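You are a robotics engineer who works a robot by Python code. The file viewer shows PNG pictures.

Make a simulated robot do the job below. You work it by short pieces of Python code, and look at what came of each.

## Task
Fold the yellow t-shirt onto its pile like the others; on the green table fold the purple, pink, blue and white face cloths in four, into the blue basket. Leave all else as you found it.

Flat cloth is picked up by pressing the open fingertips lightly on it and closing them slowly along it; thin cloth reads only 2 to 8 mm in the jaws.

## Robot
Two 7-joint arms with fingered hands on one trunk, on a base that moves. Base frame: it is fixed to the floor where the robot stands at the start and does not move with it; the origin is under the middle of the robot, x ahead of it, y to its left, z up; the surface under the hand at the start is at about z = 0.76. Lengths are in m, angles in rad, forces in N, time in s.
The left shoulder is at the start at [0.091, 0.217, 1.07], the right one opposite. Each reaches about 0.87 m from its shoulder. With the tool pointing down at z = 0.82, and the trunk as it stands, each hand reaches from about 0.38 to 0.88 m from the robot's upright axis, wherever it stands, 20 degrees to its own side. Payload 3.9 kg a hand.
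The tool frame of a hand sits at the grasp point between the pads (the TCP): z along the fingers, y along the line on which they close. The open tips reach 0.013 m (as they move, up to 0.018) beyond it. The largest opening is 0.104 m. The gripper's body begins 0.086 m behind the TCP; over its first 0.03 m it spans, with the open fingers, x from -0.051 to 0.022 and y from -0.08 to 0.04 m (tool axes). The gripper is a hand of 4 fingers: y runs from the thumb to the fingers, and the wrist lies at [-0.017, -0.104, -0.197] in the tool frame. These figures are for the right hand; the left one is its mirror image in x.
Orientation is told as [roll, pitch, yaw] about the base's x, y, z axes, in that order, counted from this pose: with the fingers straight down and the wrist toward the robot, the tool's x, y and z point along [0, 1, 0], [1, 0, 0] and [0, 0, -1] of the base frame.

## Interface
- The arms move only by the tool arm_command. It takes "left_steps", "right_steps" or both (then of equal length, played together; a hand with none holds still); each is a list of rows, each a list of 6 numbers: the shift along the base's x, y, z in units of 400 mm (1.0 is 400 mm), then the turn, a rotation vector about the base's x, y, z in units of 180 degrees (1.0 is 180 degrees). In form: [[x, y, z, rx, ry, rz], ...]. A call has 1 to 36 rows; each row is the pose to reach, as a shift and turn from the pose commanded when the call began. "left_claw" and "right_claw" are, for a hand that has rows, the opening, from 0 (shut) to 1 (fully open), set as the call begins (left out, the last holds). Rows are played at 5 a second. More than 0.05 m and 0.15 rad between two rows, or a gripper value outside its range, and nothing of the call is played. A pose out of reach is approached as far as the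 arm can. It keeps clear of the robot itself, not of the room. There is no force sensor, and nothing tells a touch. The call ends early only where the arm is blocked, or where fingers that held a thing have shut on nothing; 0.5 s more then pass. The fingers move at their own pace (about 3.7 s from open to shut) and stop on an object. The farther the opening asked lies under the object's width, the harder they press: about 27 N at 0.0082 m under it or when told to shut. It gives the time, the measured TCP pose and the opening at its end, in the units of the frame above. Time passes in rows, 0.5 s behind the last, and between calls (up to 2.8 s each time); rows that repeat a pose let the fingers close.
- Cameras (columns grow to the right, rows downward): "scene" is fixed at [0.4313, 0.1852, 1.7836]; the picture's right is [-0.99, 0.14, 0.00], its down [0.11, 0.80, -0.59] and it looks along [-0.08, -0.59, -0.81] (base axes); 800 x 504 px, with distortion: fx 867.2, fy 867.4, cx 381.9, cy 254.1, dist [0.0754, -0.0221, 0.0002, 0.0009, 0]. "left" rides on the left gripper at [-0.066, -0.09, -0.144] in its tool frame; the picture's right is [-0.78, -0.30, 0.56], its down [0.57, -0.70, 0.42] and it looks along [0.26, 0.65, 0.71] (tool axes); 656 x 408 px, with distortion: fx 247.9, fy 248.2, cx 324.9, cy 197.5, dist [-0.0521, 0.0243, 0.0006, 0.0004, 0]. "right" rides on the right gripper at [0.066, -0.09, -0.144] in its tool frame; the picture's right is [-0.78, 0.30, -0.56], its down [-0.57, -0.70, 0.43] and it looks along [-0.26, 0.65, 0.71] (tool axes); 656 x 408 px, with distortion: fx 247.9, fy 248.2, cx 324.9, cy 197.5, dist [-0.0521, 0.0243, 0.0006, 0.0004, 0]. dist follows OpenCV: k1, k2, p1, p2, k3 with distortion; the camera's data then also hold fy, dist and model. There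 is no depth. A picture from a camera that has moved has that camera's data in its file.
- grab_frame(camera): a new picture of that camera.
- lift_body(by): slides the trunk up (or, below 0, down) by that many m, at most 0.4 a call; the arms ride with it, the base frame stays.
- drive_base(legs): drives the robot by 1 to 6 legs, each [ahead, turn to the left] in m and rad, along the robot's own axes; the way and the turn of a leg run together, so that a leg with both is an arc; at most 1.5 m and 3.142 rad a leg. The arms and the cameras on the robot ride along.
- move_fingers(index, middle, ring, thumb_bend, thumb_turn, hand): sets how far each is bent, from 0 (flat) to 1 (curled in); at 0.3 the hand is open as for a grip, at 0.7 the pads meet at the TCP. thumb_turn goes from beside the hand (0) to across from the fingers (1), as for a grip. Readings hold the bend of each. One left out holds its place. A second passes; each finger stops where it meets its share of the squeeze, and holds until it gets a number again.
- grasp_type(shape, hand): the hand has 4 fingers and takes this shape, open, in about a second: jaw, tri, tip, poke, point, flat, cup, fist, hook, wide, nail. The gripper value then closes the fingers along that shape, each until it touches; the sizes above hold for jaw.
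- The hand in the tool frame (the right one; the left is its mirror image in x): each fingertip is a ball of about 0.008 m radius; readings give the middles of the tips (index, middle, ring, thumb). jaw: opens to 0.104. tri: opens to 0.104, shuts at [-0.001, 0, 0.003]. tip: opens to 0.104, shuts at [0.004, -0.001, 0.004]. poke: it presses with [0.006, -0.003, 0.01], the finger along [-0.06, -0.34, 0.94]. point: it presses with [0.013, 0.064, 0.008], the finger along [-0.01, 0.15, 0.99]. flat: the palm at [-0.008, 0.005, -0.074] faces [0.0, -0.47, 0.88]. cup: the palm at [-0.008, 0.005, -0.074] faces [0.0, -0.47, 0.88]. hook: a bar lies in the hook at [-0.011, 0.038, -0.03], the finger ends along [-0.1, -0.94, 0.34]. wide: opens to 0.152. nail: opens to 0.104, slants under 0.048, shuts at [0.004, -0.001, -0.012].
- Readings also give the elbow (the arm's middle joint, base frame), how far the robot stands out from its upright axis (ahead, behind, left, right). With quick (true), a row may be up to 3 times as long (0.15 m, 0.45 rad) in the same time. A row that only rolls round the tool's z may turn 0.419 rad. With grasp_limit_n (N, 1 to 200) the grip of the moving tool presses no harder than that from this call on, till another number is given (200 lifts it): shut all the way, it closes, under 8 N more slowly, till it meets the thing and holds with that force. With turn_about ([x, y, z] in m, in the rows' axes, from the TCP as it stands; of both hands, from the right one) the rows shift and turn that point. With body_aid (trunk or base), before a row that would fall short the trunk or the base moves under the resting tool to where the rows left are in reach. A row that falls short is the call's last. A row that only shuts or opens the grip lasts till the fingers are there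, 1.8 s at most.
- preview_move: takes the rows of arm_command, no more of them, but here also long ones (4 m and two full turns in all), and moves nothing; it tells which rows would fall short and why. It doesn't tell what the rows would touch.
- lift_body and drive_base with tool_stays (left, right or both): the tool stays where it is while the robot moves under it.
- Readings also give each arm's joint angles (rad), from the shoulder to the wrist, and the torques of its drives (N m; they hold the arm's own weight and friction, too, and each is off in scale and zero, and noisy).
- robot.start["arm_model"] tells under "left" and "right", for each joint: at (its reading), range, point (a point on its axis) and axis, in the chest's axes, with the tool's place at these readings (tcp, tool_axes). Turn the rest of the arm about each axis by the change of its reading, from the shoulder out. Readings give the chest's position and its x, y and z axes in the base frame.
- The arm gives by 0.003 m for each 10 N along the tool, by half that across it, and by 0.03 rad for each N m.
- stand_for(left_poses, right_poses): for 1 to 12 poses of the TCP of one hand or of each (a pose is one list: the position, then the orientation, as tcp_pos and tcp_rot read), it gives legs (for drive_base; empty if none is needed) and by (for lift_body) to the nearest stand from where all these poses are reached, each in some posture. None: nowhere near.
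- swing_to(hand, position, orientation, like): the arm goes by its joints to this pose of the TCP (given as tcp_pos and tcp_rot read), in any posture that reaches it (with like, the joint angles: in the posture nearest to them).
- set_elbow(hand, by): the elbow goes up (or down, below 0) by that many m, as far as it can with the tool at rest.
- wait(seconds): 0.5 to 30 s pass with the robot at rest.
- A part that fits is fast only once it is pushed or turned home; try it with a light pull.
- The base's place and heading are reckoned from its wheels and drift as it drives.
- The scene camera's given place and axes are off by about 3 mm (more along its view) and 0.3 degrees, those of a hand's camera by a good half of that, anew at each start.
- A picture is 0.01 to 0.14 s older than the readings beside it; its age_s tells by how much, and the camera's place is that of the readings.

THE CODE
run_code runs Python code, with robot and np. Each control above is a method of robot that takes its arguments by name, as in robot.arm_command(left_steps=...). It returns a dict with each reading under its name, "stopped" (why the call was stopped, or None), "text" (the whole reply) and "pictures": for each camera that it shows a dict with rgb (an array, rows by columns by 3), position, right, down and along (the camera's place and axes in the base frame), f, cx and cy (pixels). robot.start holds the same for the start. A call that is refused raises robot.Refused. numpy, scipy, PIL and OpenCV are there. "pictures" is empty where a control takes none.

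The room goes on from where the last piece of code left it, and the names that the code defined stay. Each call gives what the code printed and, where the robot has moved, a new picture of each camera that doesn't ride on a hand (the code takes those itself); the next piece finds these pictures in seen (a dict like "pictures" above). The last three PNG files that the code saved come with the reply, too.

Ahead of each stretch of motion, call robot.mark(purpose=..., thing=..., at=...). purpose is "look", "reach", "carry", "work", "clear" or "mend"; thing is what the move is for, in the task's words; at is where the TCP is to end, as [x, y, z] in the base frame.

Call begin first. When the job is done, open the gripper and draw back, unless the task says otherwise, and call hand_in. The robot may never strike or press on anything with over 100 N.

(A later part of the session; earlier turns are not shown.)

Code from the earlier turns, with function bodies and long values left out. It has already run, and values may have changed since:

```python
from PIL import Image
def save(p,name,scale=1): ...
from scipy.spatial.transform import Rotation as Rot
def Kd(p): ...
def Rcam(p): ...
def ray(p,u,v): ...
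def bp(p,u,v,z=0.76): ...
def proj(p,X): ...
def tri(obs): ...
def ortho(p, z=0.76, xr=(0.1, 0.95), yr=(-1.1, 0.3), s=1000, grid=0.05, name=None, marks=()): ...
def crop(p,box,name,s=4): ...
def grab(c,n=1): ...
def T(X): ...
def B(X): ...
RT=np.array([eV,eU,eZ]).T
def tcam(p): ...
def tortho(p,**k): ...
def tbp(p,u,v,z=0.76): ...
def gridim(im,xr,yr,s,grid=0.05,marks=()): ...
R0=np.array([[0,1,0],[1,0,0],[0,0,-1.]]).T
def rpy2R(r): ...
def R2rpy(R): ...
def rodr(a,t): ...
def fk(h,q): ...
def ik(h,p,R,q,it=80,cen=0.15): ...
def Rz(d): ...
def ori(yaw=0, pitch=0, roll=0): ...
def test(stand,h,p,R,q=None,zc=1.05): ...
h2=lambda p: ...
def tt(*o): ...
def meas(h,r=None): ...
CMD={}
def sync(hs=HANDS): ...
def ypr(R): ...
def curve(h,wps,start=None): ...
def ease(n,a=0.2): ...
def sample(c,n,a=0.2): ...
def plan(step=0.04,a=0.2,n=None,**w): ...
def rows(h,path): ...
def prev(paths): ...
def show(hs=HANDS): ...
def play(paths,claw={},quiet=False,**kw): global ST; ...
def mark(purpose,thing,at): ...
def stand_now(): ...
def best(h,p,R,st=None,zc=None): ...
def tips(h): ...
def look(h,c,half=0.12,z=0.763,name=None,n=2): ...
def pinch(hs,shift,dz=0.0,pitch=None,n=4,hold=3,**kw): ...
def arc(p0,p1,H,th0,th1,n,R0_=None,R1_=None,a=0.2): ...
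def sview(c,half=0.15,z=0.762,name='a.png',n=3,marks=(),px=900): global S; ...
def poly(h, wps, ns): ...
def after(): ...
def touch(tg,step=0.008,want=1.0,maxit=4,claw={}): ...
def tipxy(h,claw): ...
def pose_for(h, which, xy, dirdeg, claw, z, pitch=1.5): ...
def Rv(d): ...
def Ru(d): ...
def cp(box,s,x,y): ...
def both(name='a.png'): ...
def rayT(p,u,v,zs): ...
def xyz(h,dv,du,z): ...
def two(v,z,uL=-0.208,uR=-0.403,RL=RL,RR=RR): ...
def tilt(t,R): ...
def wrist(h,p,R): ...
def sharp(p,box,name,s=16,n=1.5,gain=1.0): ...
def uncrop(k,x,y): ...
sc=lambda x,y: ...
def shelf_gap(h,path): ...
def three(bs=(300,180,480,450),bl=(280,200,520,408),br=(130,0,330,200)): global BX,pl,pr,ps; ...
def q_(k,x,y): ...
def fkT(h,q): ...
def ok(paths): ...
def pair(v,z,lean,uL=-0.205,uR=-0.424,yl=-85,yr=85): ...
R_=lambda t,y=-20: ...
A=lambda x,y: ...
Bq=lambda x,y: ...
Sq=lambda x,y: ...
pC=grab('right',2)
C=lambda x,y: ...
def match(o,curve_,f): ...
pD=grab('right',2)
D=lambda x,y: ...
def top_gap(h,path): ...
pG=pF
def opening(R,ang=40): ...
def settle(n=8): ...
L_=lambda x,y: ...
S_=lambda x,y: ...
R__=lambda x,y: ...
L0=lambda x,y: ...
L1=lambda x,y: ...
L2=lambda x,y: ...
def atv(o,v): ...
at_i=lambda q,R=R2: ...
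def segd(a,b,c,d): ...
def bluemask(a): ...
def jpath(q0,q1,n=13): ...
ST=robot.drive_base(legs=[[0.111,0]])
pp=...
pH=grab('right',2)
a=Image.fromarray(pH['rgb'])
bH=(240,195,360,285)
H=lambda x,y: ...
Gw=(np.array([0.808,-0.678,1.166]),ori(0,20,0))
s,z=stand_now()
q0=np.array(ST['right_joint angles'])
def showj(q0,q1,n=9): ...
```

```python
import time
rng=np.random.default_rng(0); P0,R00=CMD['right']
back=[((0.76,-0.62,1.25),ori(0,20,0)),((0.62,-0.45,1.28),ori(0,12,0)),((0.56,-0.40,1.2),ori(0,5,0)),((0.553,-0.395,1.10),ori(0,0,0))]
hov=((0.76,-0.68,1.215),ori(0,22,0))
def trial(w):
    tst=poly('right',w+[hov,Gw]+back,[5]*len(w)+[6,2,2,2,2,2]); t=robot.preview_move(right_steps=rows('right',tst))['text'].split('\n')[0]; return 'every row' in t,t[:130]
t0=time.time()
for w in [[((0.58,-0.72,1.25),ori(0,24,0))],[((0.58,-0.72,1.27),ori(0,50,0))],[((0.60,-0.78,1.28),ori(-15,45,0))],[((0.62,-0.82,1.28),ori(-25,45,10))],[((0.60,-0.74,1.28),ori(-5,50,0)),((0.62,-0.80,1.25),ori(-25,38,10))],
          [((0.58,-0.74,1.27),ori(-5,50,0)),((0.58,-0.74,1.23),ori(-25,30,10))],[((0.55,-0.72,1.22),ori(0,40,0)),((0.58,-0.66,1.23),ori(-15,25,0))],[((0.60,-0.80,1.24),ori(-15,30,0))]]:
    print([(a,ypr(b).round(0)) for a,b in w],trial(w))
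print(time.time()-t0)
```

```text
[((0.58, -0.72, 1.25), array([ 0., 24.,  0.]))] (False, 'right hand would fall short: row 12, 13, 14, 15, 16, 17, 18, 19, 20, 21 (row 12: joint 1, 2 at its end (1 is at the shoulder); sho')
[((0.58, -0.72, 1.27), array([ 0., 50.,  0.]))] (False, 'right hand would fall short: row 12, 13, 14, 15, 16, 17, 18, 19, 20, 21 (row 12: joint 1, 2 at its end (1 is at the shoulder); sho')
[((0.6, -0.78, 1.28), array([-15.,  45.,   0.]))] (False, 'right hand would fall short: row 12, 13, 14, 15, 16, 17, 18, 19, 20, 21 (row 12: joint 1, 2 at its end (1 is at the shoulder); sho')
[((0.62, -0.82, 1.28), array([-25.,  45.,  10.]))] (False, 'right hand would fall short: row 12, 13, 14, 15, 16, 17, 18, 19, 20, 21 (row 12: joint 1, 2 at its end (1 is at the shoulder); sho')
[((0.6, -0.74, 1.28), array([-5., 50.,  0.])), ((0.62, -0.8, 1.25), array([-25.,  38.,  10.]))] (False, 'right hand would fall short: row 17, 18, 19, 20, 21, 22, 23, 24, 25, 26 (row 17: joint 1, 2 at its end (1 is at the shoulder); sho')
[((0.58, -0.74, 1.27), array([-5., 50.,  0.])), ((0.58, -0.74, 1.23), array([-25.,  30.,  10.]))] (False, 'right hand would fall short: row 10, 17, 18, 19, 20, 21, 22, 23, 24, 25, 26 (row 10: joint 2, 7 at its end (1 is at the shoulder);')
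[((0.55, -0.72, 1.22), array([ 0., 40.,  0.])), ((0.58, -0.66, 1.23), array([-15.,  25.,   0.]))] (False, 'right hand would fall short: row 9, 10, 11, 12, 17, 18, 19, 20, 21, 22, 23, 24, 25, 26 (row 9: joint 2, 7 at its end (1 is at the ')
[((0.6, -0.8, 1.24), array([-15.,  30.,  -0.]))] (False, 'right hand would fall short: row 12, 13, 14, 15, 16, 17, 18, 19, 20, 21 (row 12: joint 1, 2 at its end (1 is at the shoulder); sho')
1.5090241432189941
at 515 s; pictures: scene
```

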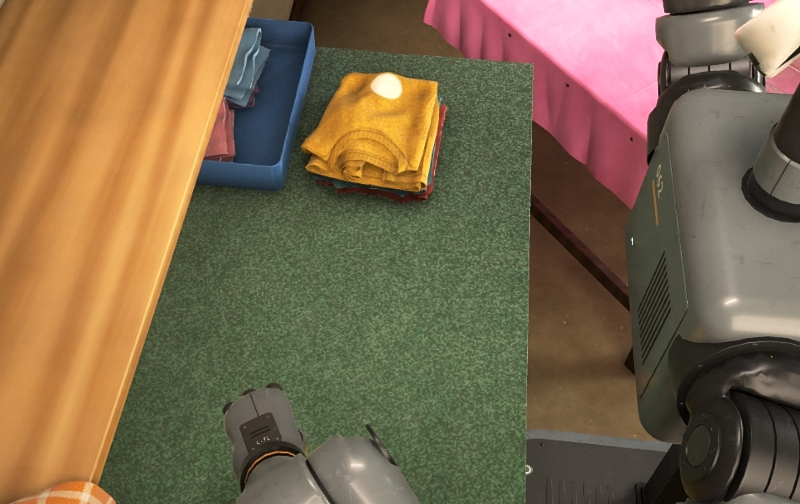

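```python
def body_pts(h,p,R,pts=None):
    sx=1 if h=='right' else -1
    L=[(wrist(h,p,R),0.068),(p+R@np.array([0,-0.06,-0.17]),0.06),(p+R@np.array([-0.01*sx,0.0,-0.08]),0.052),(p+R@np.array([0,0.03,-0.03]),0.025),(p+R@np.array([0,0.025,0]),0.012),(p+R@np.array([0,-0.025,0]),0.012),(p+R@np.array([0.066*sx,-0.09,-0.144]),0.025)]
    if pts is not None: L+=[(pts[5],0.06),(pts[6],0.06)]
    return L
def gaps(h,p,R,pts=None):
    lo=min(np.hypot(max(0.61-q[0],0),max(1.13-q[2],q[2]-1.148,0))-r for q,r in body_pts(h,p,R,pts))
    up=min(np.hypot(max(0.61-q[0],0),max(1.505-q[2],0))-r for q,r in body_pts(h,p,R,pts))
    return lo,up
def evalj(q1,n=11):
    o=[fkT('right',q0+(q1-q0)*t) for t in np.linspace(0,1,n)]; P_=np.array([x[0] for x in o]); a,b=P_[0],P_[-1]
    d=b-a; t=np.clip((P_-a)@d/max(d@d,1e-9),0,1); dev=np.linalg.norm(P_-a-t[:,None]*d,axis=1).max()
    g=np.array([gaps('right',*x) for x in o]); return dev,g[:,0].min(),g[:,1].min(),np.linalg.norm(np.diff(P_,axis=0),axis=1).sum()+np.linalg.norm(b-np.array(hov[0])),P_[:,2].min()
res=[]
for i in range(250):
    tgt=np.array([rng.uniform(0.52,0.70),rng.uniform(-0.86,-0.6),rng.uniform(1.21,1.30)]); c=(rng.uniform(-30,25),rng.uniform(10,50),rng.uniform(-10,15))
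    q1,e,er,mg,pts=test(s,'right',tgt,ori(*c),np.array([1.0,1.5,-0.5,1.7,1.3,-0.9,0.5]),z)
    if e>1e-3 or mg<0.2 or q1[1]>1.7 or q1[5]>-0.35: continue
    ev=evalj(q1); res.append((ev,tgt,c,q1,pts[3]))
good=[r for r in res if r[0][0]<0.15 and r[0][1]>0.05 and r[0][2]>0.05]
good.sort(key=lambda r:r[0][3]); print(len(res),len(good))
for r in good[:8]: print(np.round(r[0],3),r[1].round(3),np.round(r[2]),r[3].round(2),r[4].round(2))
```

```text
90 2
[0.132 0.073 0.075 0.376 1.243] [ 0.699 -0.657  1.254] [-7. 45. -8.] [ 0.85  1.61 -0.48  1.9   0.64 -0.89  1.  ] [ 0.2  -0.75  1.17]
[0.141 0.073 0.055 0.427 1.243] [ 0.681 -0.636  1.258] [-9. 39.  8.] [ 0.8   1.67 -0.34  1.9   1.03 -0.84  0.92] [ 0.18 -0.75  1.18]
at 515 s; pictures: none, as the robot has not moved
```

```python
res=[]
for i in range(200):
    tgt=np.array([rng.uniform(0.66,0.73),rng.uniform(-0.72,-0.62),rng.uniform(1.23,1.27)]); c=(rng.uniform(-15,5),rng.uniform(38,55),rng.uniform(-15,5))
    q1,e,er,mg,pts=test(s,'right',tgt,ori(*c),np.array([0.85,1.61,-0.48,1.9,0.64,-0.89,1.0]),z)
    if e>1e-3 or mg<0.2 or q1[1]>1.65 or q1[5]>-0.5: continue
    res.append((evalj(q1),tgt,c,q1,pts[3]))
good=[r for r in res if r[0][1]>0.055 and r[0][2]>0.07]; good.sort(key=lambda r:r[0][3]+r[0][0])
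for r in good[:4]: print(np.round(r[0],3),r[1].round(3),np.round(r[2]),r[3].round(2),r[4].round(2))
ev,tgt,c,q1,_=good[0]; showj(q0,q1)
def R2rpy(R): return Rot.from_matrix(RT@R@R0.T).as_euler('xyz')
print(R2rpy(meas('right')[1]),ST['right_tcp_rot'])
```

```text
[0.064 0.059 0.077 0.219 1.239] [ 0.691 -0.676  1.239] [-1. 52. -6.] [ 0.36  1.63 -0.1   1.89  0.5  -0.56  1.1 ] [ 0.16 -0.76  1.15]
[0.049 0.063 0.077 0.238 1.243] [ 0.679 -0.638  1.243] [-8. 53.  3.] [ 0.36  1.58 -0.06  1.99  0.46 -0.68  1.21] [ 0.16 -0.76  1.13]
[0.064 0.073 0.077 0.241 1.243] [ 0.681 -0.657  1.259] [-7. 54. -1.] [ 0.4   1.6  -0.07  1.96  0.46 -0.69  1.16] [ 0.17 -0.76  1.14]
[0.067 0.063 0.077 0.24  1.243] [ 0.693 -0.712  1.243] [ -3.  53. -10.] [ 0.38  1.63 -0.12  1.85  0.45 -0.62  1.09] [ 0.16 -0.76  1.15]
   [ 0.696 -0.689  1.243] [ 0. 24.  0.] el [ 0.18 -0.65  1.33] wr [ 0.52 -0.71  1.38] [0.07] [0.088]
   [ 0.695 -0.706  1.261] [ 2. 33. -1.] el [ 0.16 -0.67  1.32] wr [ 0.5  -0.73  1.37] [0.085] [0.097]
   [ 0.693 -0.721  1.275] [ 3. 41. -2.] el [ 0.15 -0.69  1.3 ] wr [ 0.49 -0.74  1.36] [0.095] [0.109]
   [ 0.691 -0.733  1.282] [ 2. 47. -2.] el [ 0.13 -0.71  1.28] wr [ 0.48 -0.75  1.34] [0.101] [0.124]
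   [ 0.69  -0.74   1.283] [ 0. 52. -3.] el [ 0.13 -0.73  1.25] wr [ 0.47 -0.75  1.32] [0.1] [0.139]
   [ 0.69  -0.739  1.277] [-2. 55. -3.] el [ 0.13 -0.74  1.23] wr [ 0.47 -0.74  1.31] [0.094] [0.152]
   [ 0.691 -0.729  1.267] [-4. 56. -3.] el [ 0.13 -0.75  1.2 ] wr [ 0.47 -0.72  1.29] [0.083] [0.164]
   [ 0.692 -0.708  1.253] [-4. 55. -4.] el [ 0.14 -0.76  1.17] wr [ 0.47 -0.7   1.28] [0.07] [0.173]
   [ 0.691 -0.676  1.239] [-1. 52. -6.] el [ 0.16 -0.76  1.15] wr [ 0.47 -0.67  1.28] [0.056] [0.18]
[-0.    -0.421 -0.248] [0.0, -0.421, -0.248]
at 515 s; pictures: none, as the robot has not moved
```

```python
ev,tgt,c,q1,_=good[2]
mark('mend','white face cloth',tgt)
ST=robot.swing_to(hand='right',position=[float(x) for x in B(tgt)],orientation=[float(x) for x in R2rpy(ori(*c))],like=[float(x) for x in q1]); after()
print(trial([]))
pI=grab('right',2); a=Image.fromarray(pI['rgb']); a.resize((a.width*3,a.height*3),Image.LANCZOS).save('right.png')
```

```text
stand [ 0.0298 -0.2503 -0.0629] 1.1149
left p [ 0.5289 -0.1001  0.8955] err [0. 0. 0.] ypr [-57.9  12.   -5. ] gap 0.0266 bend [0.61, 0.93, 0.95, 0.6, 1.0] 
    q [ 0.26  1.06 -0.24  2.23  1.46 -1.07 -0.21] tau [ 6.8  4.9  5.3  2.  -0.6  1.2  0.1] elb [0.19 0.22 0.98]
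right p [ 0.6806 -0.6568  1.2583] err [0. 0. 0.] ypr [-6.5 54.2 -1.4] gap 0.0336 bend [0.58, 0.93, 0.95, 0.56, 1.0] 
    q [ 0.01  1.98  0.08  1.9   0.28 -0.47  1.7 ] tau [10.5  7.8 10.8 -3.9 -0.2 -0.2 -0. ] elb [ 0.13 -0.74  1.23]
t 517.3 chest z 1.1149 stopped None
(False, 'right hand would fall short: row 7, 8, 9 (row 7: joint 1, 2 at its end (1 is at the shoulder); short by 0.005 m and 0.0 rad; anoth')
at 517 s; pictures: scene, right.png
```

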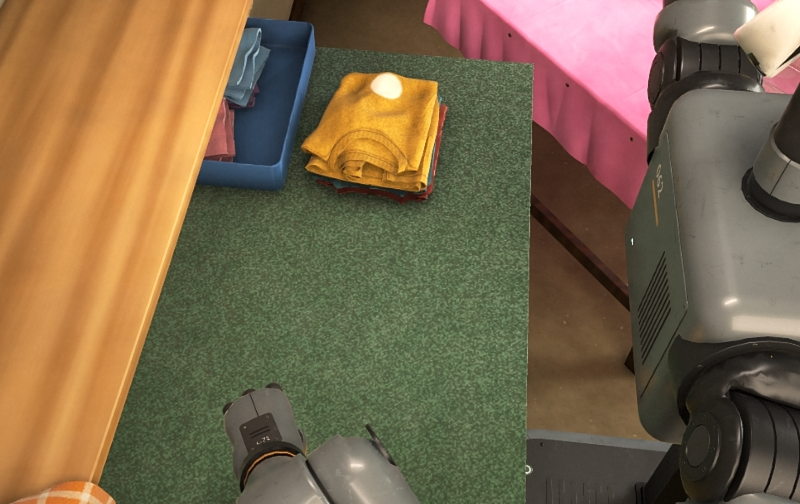

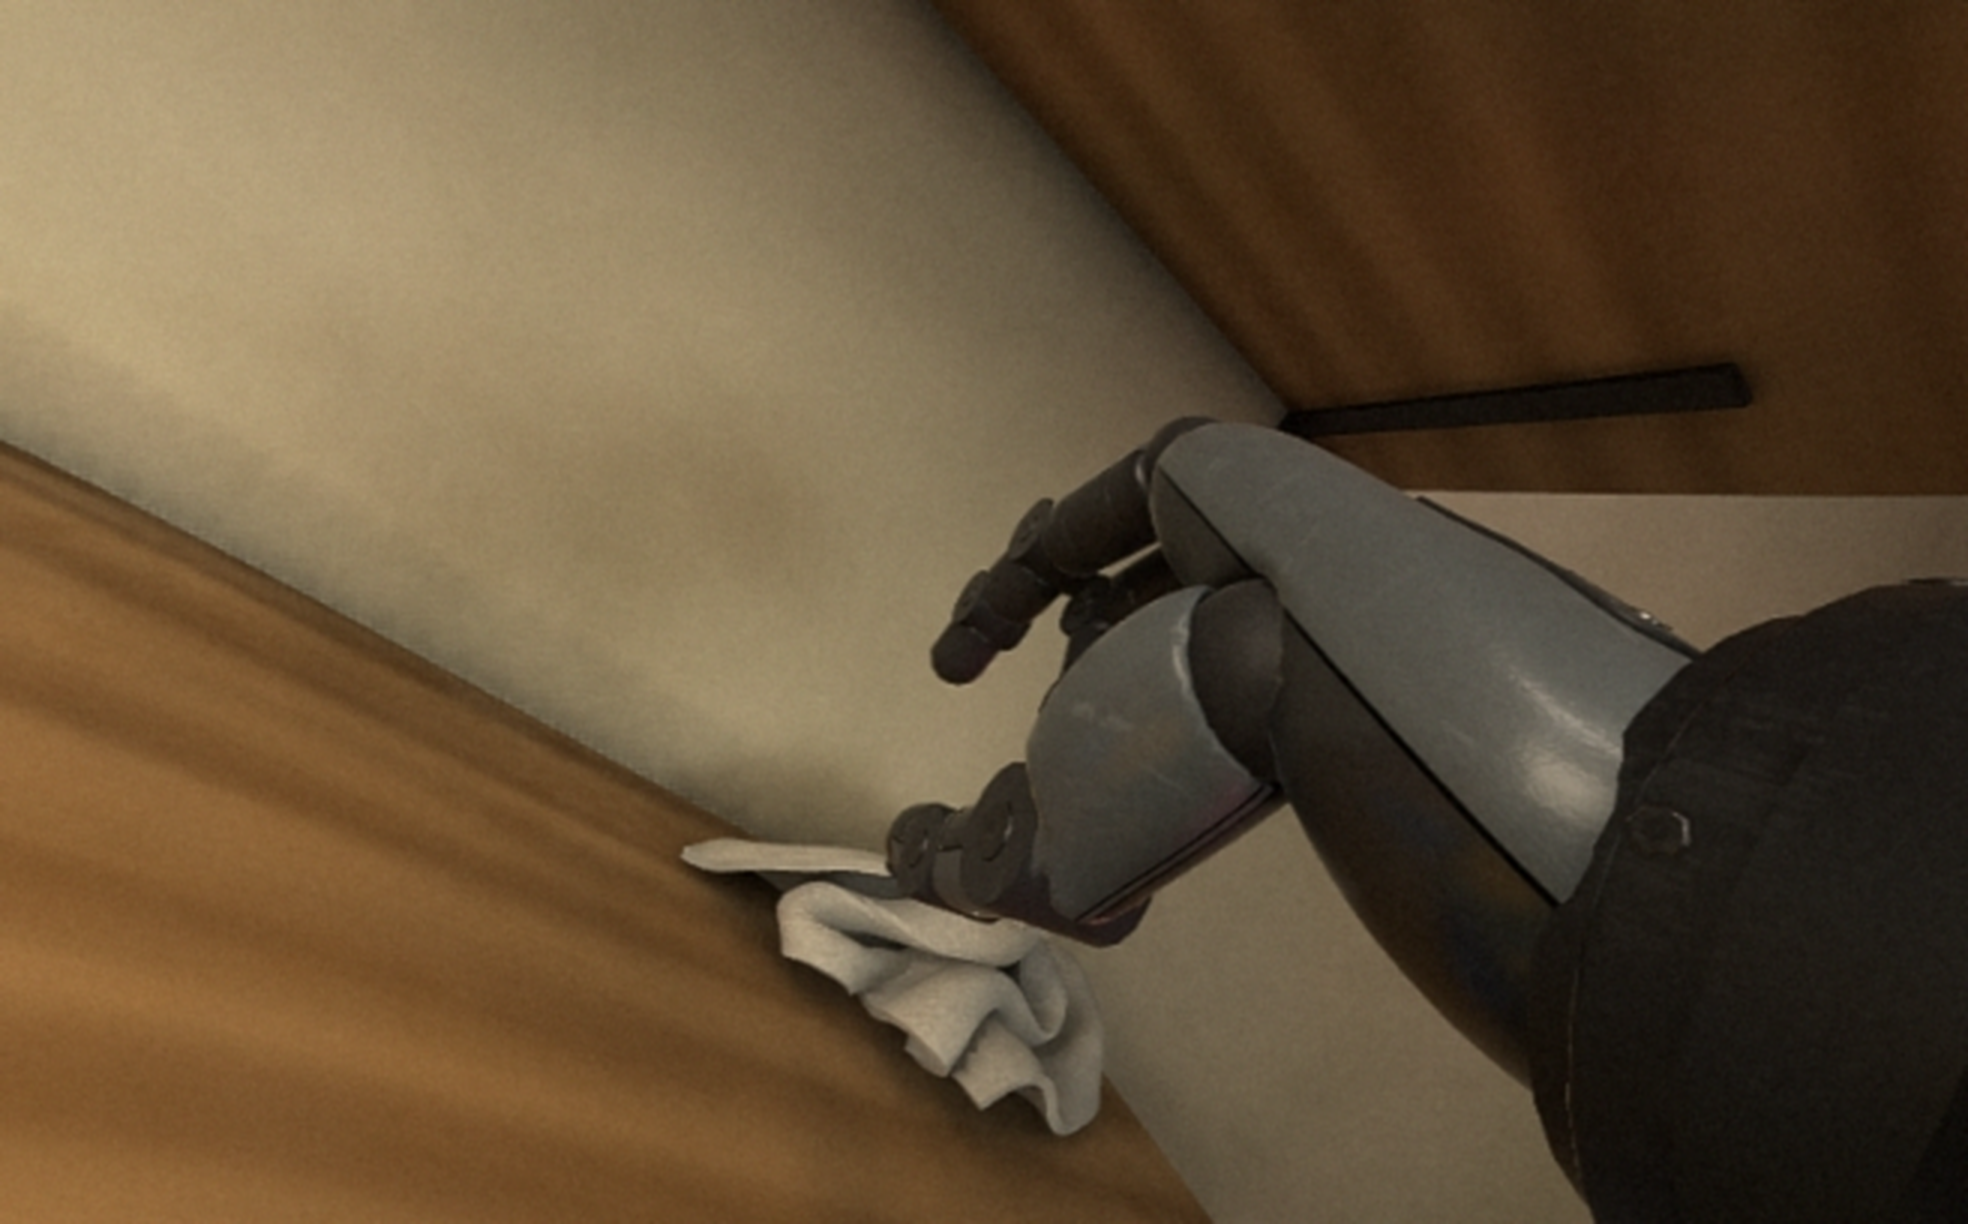

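```python
mark('mend','white face cloth',meas('right')[0]); ST=robot.set_elbow(hand='right',by=-0.15); after()
print(trial([]))
```

```text
stand [ 0.0297 -0.2504 -0.0629] 1.1149
left p [ 0.5289 -0.1003  0.8956] err [0. 0. 0.] ypr [-57.9  12.   -5. ] gap 0.0266 bend [0.61, 0.93, 0.95, 0.6, 1.0] 
    q [ 0.26  1.06 -0.24  2.23  1.46 -1.07 -0.21] tau [ 7.6  5.   5.7  2.3 -0.7  1.1  0.1] elb [0.19 0.22 0.98]
right p [ 0.6808 -0.6573  1.2585] err [0. 0. 0.] ypr [-6.6 54.2 -1.3] gap 0.0336 bend [0.58, 0.93, 0.95, 0.56, 1.0] 
    q [-0.11  1.97  0.21  1.89  0.29 -0.48  1.68] tau [10.7  7.3 10.6 -3.9 -0.3 -0.1 -0. ] elb [ 0.13 -0.74  1.23]
t 518.2 chest z 1.1149 stopped None
(False, 'right hand would fall short: row 7, 8, 9 (row 7: joint 1, 2 at its end (1 is at the shoulder); short by 0.005 m and 0.0 rad; anoth')
at 518 s; pictures: scene
```

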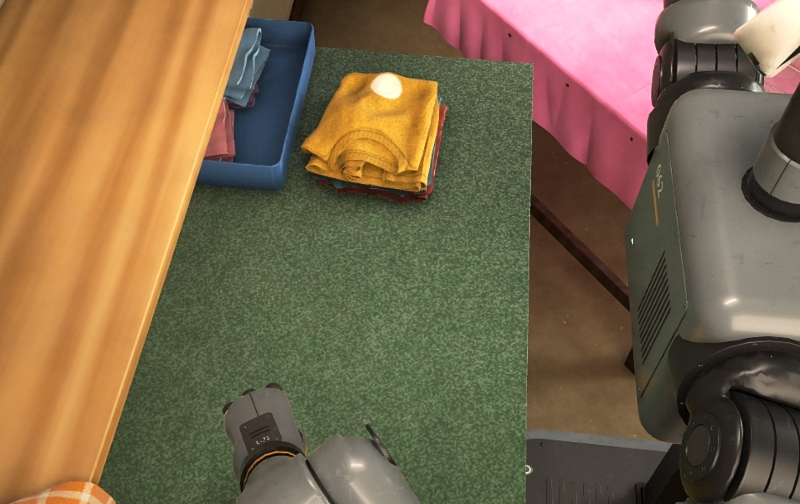

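```python
print(ST['text'][-400:])
s,z=stand_now(); q0=np.array(ST['right_joint angles'])
for tgt,R in [((0.765,-0.67,1.235),ori(0,30,0)),((0.76,-0.66,1.245),ori(0,38,0))]:
    q1,e,er,mg,pts=test(s,'right',np.array(tgt),R,np.array([1.2,1.2,-0.5,1.4,1.0,-1.05,0.32]),z); print(q1.round(2),np.round(evalj(q1),3)); showj(q0,q1)
```

```text
0.57, -3.92, -0.28, -0.1, -0.05]
right_elbow: [-0.059, -0.748, 1.2291]
right hand out of reach, approached as far as the arm can: row 1
trunk travel left (down, up): [-0.567, 0.373]
robot x, y, heading: [-0.0332, -0.2487, -0.255]
stands out: [0.68, 0.24, 0.55, 0.56]
chest position: [-0.0337, -0.2499, 1.1149]
chest axes: [[0.9681, -0.2506, -0.0002], [0.2506, 0.9681, 0.0002], [0.0001, -0.0002, 1.0]]
[ 1.2   1.33 -0.6   1.42  1.16 -0.98  0.39] [0.139 0.057 0.087 0.341 1.231]
   [ 0.681 -0.657  1.259] [-7. 54. -1.] el [ 0.13 -0.74  1.23] wr [ 0.46 -0.64  1.29] [0.076] [0.17]
   [ 0.678 -0.715  1.278] [-16.  55.   2.] el [ 0.13 -0.75  1.21] wr [ 0.46 -0.68  1.3 ] [0.095] [0.156]
   [ 0.676 -0.76   1.281] [-23.  53.   6.] el [ 0.14 -0.75  1.19] wr [ 0.46 -0.71  1.31] [0.098] [0.148]
   [ 0.681 -0.789  1.273] [-27.  50.   8.] el [ 0.15 -0.75  1.17] wr [ 0.47 -0.73  1.32] [0.091] [0.142]
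   [ 0.692 -0.799  1.259] [-27.  46.   9.] el [ 0.17 -0.75  1.16] wr [ 0.48 -0.74  1.32] [0.078] [0.138]
   [ 0.709 -0.79   1.245] [-24.  41.   8.] el [ 0.2  -0.75  1.15] wr [ 0.5  -0.75  1.32] [0.065] [0.133]
   [ 0.73  -0.764  1.234] [-18.  37.   6.] el [ 0.22 -0.74  1.15] wr [ 0.53 -0.74  1.32] [0.056] [0.127]
   [ 0.749 -0.722  1.23 ] [-10.  33.   4.] el [ 0.25 -0.73  1.15] wr [ 0.55 -0.72  1.34] [0.053] [0.118]
   [ 0.765 -0.67   1.235] [-0. 30.  0.] el [ 0.28 -0.71  1.16] wr [ 0.58 -0.69  1.35] [0.059] [0.102]
[ 1.04  1.35 -0.48  1.55  1.03 -0.86  0.5 ] [0.112 0.067 0.103 0.298 1.243]
   [ 0.681 -0.657  1.259] [-7. 54. -1.] el [ 0.13 -0.74  1.23] wr [ 0.46 -0.64  1.29] [0.076] [0.17]
   [ 0.678 -0.703  1.275] [-14.  55.   2.] el [ 0.13 -0.75  1.21] wr [ 0.46 -0.67  1.3 ] [0.092] [0.159]
   [ 0.677 -0.738  1.28 ] [-19.  54.   4.] el [ 0.13 -0.75  1.19] wr [ 0.46 -0.7   1.31] [0.097] [0.152]
   [ 0.681 -0.761  1.276] [-22.  52.   7.] el [ 0.15 -0.76  1.17] wr [ 0.47 -0.71  1.31] [0.093] [0.147]
   [ 0.691 -0.769  1.267] [-23.  49.   7.] el [ 0.16 -0.76  1.16] wr [ 0.48 -0.72  1.31] [0.085] [0.143]
   [ 0.706 -0.762  1.257] [-21.  46.   7.] el [ 0.19 -0.75  1.15] wr [ 0.49 -0.73  1.31] [0.075] [0.138]
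   [ 0.724 -0.741  1.248] [-16.  43.   6.] el [ 0.21 -0.75  1.14] wr [ 0.51 -0.72  1.32] [0.068] [0.132]
   [ 0.743 -0.706  1.244] [-9. 41.  3.] el [ 0.24 -0.73  1.14] wr [ 0.54 -0.7   1.32] [0.064] [0.125]
   [ 0.76  -0.66   1.245] [-0. 38.  0.] el [ 0.26 -0.72  1.14] wr [ 0.56 -0.68  1.34] [0.067] [0.115]
at 518 s; pictures: none, as the robot has not moved
```

```python
tgt,R=np.array([0.76,-0.662,1.245]),ori(0,36,0)
q1,e,er,mg,pts=test(s,'right',tgt,R,np.array([1.2,1.2,-0.5,1.4,1.0,-1.05,0.32]),z); print(q1.round(2))
mark('reach','white face cloth',tgt)
ST=robot.swing_to(hand='right',position=[float(x) for x in B(tgt)],orientation=[float(x) for x in R2rpy(R)],like=[float(x) for x in q1]); after()
print(trial([]))
pJ=grab('right',2); bJ=(170,200,400,380); sharp(pJ,bJ,'right.png',7); J=lambda x,y:(pJ,*cp(bJ,7,x,y))
```

```text
[ 1.09  1.35 -0.51  1.52  1.07 -0.9   0.47]
stand [ 0.0297 -0.2505 -0.0684] 1.1164
left p [ 0.5289 -0.1003  0.8955] err [0. 0. 0.] ypr [-57.9  12.   -5. ] gap 0.0266 bend [0.61, 0.93, 0.95, 0.6, 1.0] 
    q [ 0.26  1.06 -0.24  2.23  1.45 -1.07 -0.22] tau [ 7.3  5.5  6.1  1.5 -0.6  1.   0.1] elb [0.19 0.22 0.98]
right p [ 0.7603 -0.6622  1.2451] err [0. 0. 0.] ypr [-0.2 35.9  0. ] gap 0.0336 bend [0.58, 0.93, 0.95, 0.56, 1.0] 
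    q [ 1.12  1.39 -0.58  1.53  1.09 -0.86  0.5 ] tau [16.5  5.7 10.6 -0.6 -0.6  1.1 -0.1] elb [ 0.26 -0.72  1.16]
t 521.1 chest z 1.1164 stopped None
(True, 'every row is in reach')
at 521 s; pictures: scene, right.png
```

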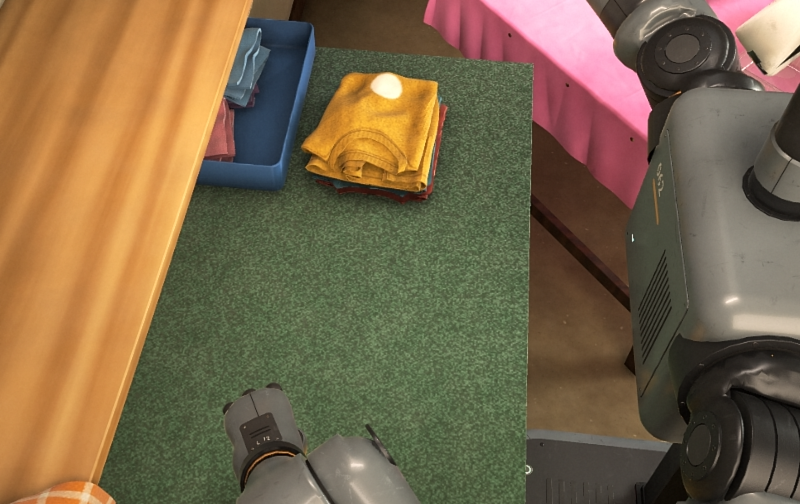

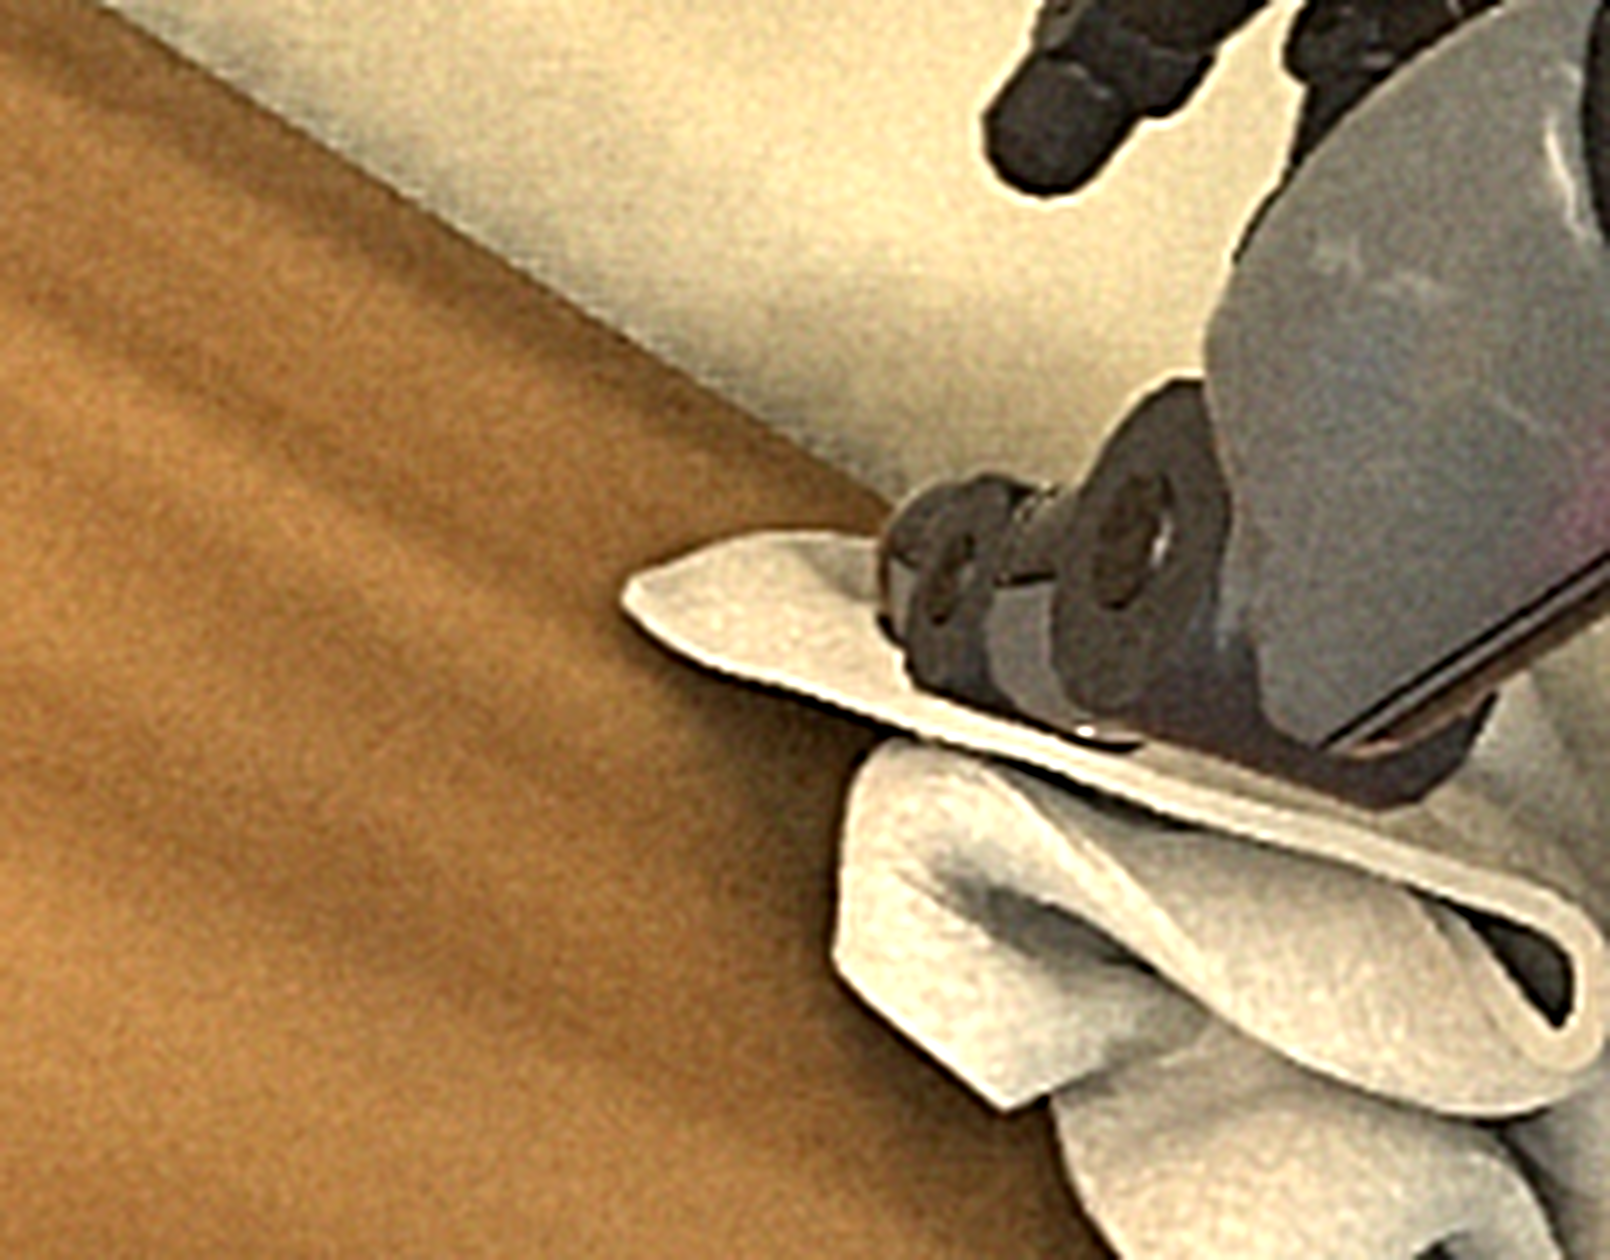

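```python
I_=lambda x,y:(pI,x/3,y/3); D3=lambda x,y:(pD,x/3,y/3)
print('tip',tt(J(625,598),H(198,215),I_(684,854)),tt(J(625,598),D3(893,1033)),tbp(pJ,*cp(bJ,7,625,598),1.152))
eaD=[(890,1036),(884,1070),(883,1120),(888,1170),(890,1224)]
eaI=[(684,856),(700,866),(740,869),(800,867),(885,873)]
for c in [(660,635),(710,660),(800,682),(900,715),(1000,745)]: print('ea',match(J(*c),eaD,D3),match(J(*c),eaI,I_)[:2])
ebD=[(895,1032),(935,1042),(965,1075),(995,1130),(1020,1200)]
for c in [(680,560),(740,535),(820,532),(870,540)]: print('eb',match(J(*c),ebD,D3))
print('heap',tt(J(835,960),H(388,610),I_(783,955)),tt(J(900,742),I_(805,885)))
```

```text
tip (array([ 0.8059, -0.6554,  1.1563]), array([0.0032, 0.0019, 0.0014])) (array([ 0.8179, -0.6609,  1.1473]), array([0.0018, 0.0018])) [ 0.8139 -0.6606  1.152 ]
ea (array([ 0.7978, -0.6627,  1.1617]), np.float64(0.0), array([ 884., 1078.])) (array([ 0.807 , -0.6658,  1.1548]), np.float64(0.0001))
ea (array([ 0.7941, -0.6691,  1.165 ]), np.float64(0.0001), array([ 883., 1104.])) (array([ 0.7988, -0.6709,  1.1614]), np.float64(0.0))
ea (array([ 0.7859, -0.6772,  1.1748]), np.float64(0.0001), array([ 886., 1152.])) (array([ 0.7919, -0.6801,  1.1703]), np.float64(0.0002))
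ea (array([ 0.7798, -0.6877,  1.1822]), np.float64(0.0), array([ 889., 1204.])) (array([ 0.7812, -0.6888,  1.1811]), np.float64(0.0003))
ea (array([ 0.7859, -0.7027,  1.1783]), np.float64(0.0035), array([ 890., 1224.])) (array([ 0.7761, -0.6991,  1.1881]), np.float64(0.0002))
eb (array([ 0.8353, -0.6701,  1.1472]), np.float64(0.0001), array([ 929., 1040.]))
eb (array([ 0.8397, -0.6764,  1.1535]), np.float64(0.0), array([ 948., 1056.]))
eb (array([ 0.8484, -0.6898,  1.156 ]), np.float64(0.0001), array([ 968., 1081.]))
eb (array([ 0.8536, -0.6995,  1.1562]), np.float64(0.0), array([ 978., 1098.]))
heap (array([ 0.7645, -0.6936,  1.1567]), array([0.0027, 0.0016, 0.0012])) (array([ 0.7889, -0.6953,  1.172 ]), array([0.0002, 0.0002]))
at 521 s; pictures: none, as the robot has not moved
```

```python
RW=ori(-22,27,0); i_,t_=tipxy('right',0.26); print(i_,t_)
at_t=lambda q,R=RW:(np.array(q)-R@t_,R)
pp=plan(step=0.02,right=[at_t((0.765,-0.66,1.185),ori(-16,30,0)),at_t((0.784,-0.668,1.16))]); print(len(pp['right']),ok(pp),min(gaps('right',*x)[1] for x in pp['right']))
mark('reach','white face cloth',pp['right'][-1][0]); play(pp,claw={'right':0.26})
print(tips('right'))
pK=grab('right',2); bK=(220,170,400,340); sharp(pK,bK,'right.png',7); K=lambda x,y:(pK,*cp(bK,7,x,y))
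```

```text
[0.0095 0.0205 0.004 ] [ 0.     -0.0215  0.003 ]
9 (True, 'every row is in reach') 0.09884432023439077
right p [ 0.8006 -0.6747  1.1728] err [0.1 0.  0.4] ypr [-21.9  27.   -0.1] gap 0.025 bend [0.6, 0.93, 0.95, 0.61, 1.0] 
    q [ 1.22  1.17 -0.76  1.35  0.7  -1.12  0.85] tau [18.3  5.2  9.7  0.1 -0.9  1.  -0.1] elb [ 0.32 -0.68  1.14]
t 523.1 chest z 1.1164 stopped None
[[ 0.8225 -0.6742  1.1777]
 [ 0.7739 -0.6772  1.2128]
 [ 0.761  -0.6906  1.2176]
 [ 0.7827 -0.6671  1.1607]]
at 523 s; pictures: scene, right.png
```

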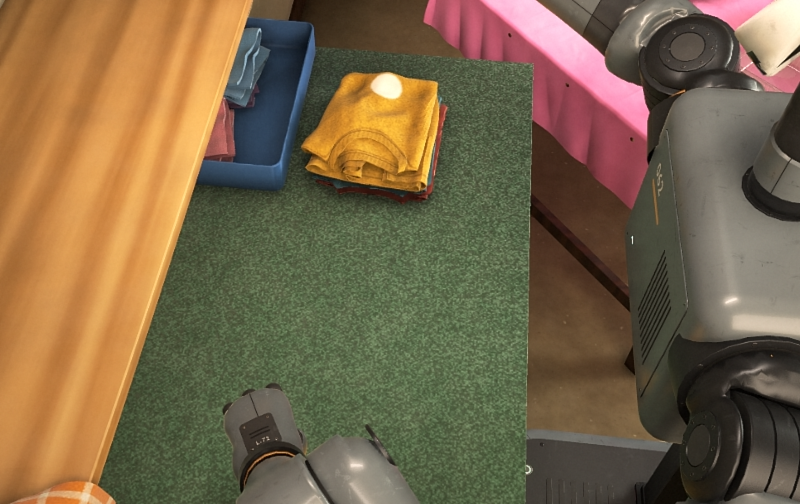

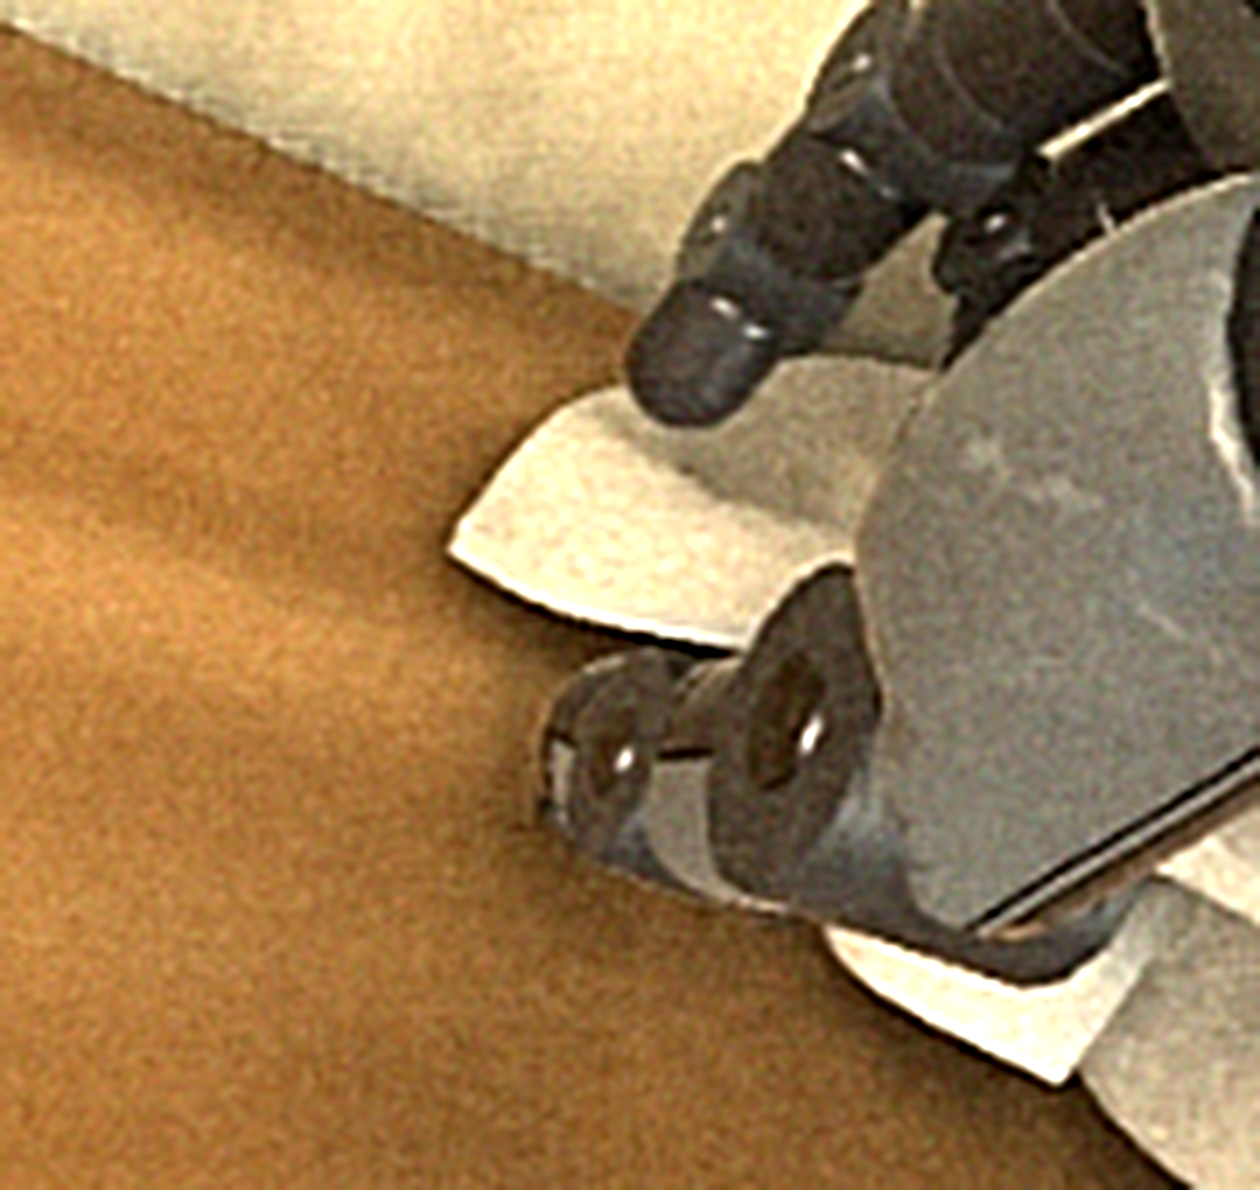

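```python
print('tip',tt(K(450,545),J(625,598)),tbp(pK,*cp(bK,7,450,545),1.152))
eaJ=[(625,598),(660,635),(710,660),(800,682),(900,715),(1000,745)]
for c in [(520,590),(620,622),(730,645)]: print('ea',match(K(*c),eaJ,J))
print(proj(pK,B(np.array([[0.809,-0.679,1.1585],[0.815,-0.682,1.161]])))*7-np.array(bK[:2])*7)
pp=plan(step=0.008,right=[at_t((0.797,-0.673,1.158)),at_t((0.808,-0.678,1.158))]); print(len(pp['right']),ok(pp))
mark('reach','white face cloth',pp['right'][-1][0]); play(pp)
pK2=grab('right',2); sharp(pK2,bK,'right.png',7)
```

```text
tip (array([ 0.816 , -0.6611,  1.1495]), array([0.0008, 0.0008])) [ 0.8119 -0.658   1.152 ]
ea (array([ 0.8083, -0.6663,  1.1529]), np.float64(0.0007), array([660., 635.]))
ea (array([ 0.7949, -0.6669,  1.1642]), np.float64(0.0), array([694., 652.]))
ea (array([ 0.7885, -0.6735,  1.1712]), np.float64(0.0), array([762., 673.]))
[[639.7508 573.7741]
 [660.503  525.8232]]
4 (True, 'every row is in reach')
right p [ 0.8241 -0.6844  1.1699] err [-0.5  0.3 -0.5] ypr [-21.8  27.   -0.2] gap 0.0281 bend [0.6, 0.93, 0.95, 0.58, 1.0] 
    q [ 1.28  1.09 -0.78  1.19  0.7  -1.06  0.78] tau [19.1  5.9  9.2  1.  -0.8  1.  -0. ] elb [ 0.33 -0.66  1.15]
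t 524.4 chest z 1.1164 stopped None
at 524 s; pictures: scene, right.png
```

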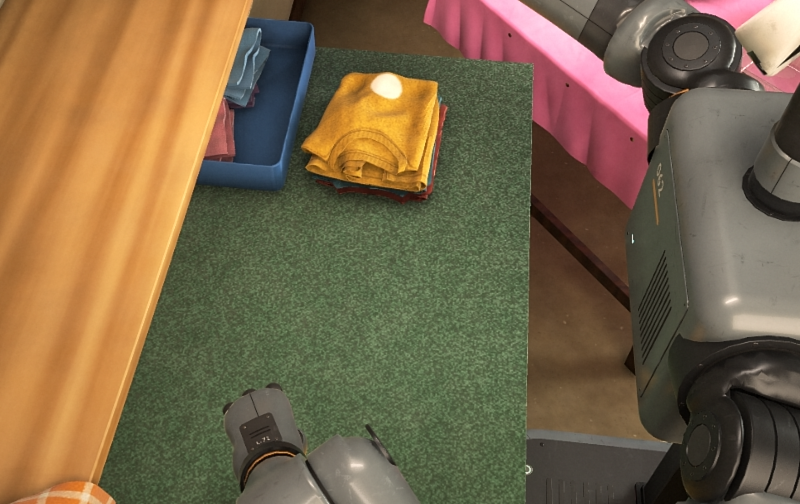

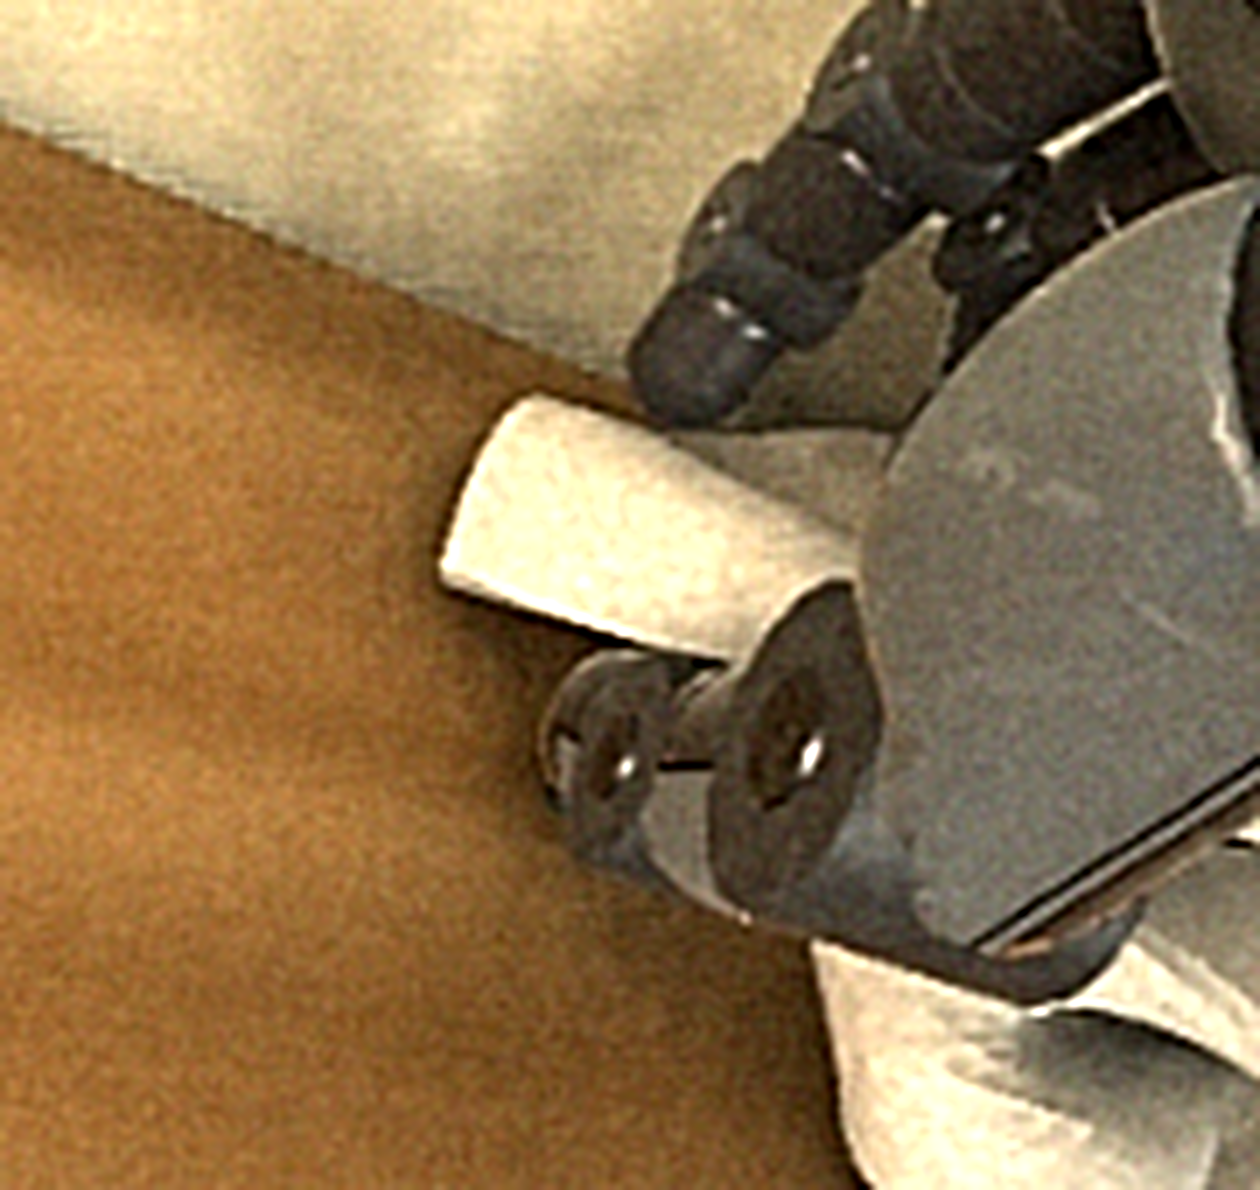

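```python
print('tip',tbp(pK2,*cp(bK,7,442,578),1.153),tbp(pK2,*cp(bK,7,442,578),1.16),tips('right'))
th=np.array([0.807,-0.6765,1.158]); R1=ori(-22,15,0)
pa=(th-R1@t_,R1); t0_=tipxy('right',0.0)[1]; pb=(th+np.array([0.004,-0.0015,0.0])-ori(-22,13,0)@t0_,ori(-22,13,0)); print(pa[0],pb[0],pa[0]+R1@i_)
pp={'right':poly('right',[pa],[3])}; print(ok(pp),gaps('right',*pa))
mark('reach','white face cloth',pb[0]); play(pp,quiet=True)
pK3=grab('right',1); sharp(pK3,bK,'a.png',5)
play({'right':poly('right',[pb,pb],[3,3])},claw={'right':0.0},grasp_limit_n=12)
pK4=grab('right',2); sharp(pK4,bK,'right.png',6)
```

```text
tip [ 0.8258 -0.6626  1.153 ] [ 0.8183 -0.6563  1.16  ] [[ 0.846  -0.6839  1.1748]
 [ 0.7974 -0.6869  1.2099]
 [ 0.7846 -0.7003  1.2147]
 [ 0.8068 -0.6764  1.1576]]
[ 0.8256 -0.684   1.1665] [ 0.8176 -0.6807  1.1627] [ 0.8484 -0.683   1.1679]
(True, 'every row is in reach') (np.float64(-2.912798089605567e-06), np.float64(0.10716222958224214))
right p [ 0.817  -0.6806  1.1633] err [-0.6  0.1  0.6] ypr [-21.8  13.2   0. ] gap 0.0 bend [0.68, 0.94, 0.96, 0.7, 1.0] 
    q [ 1.45  0.97 -0.8   0.91  0.88 -1.24  0.58] tau [19.1  4.2  6.5  1.  -0.7  0.7 -0.1] elb [ 0.36 -0.63  1.17]
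t 527.3 chest z 1.1164 stopped None
at 527 s; pictures: scene, a.png, right.png
```

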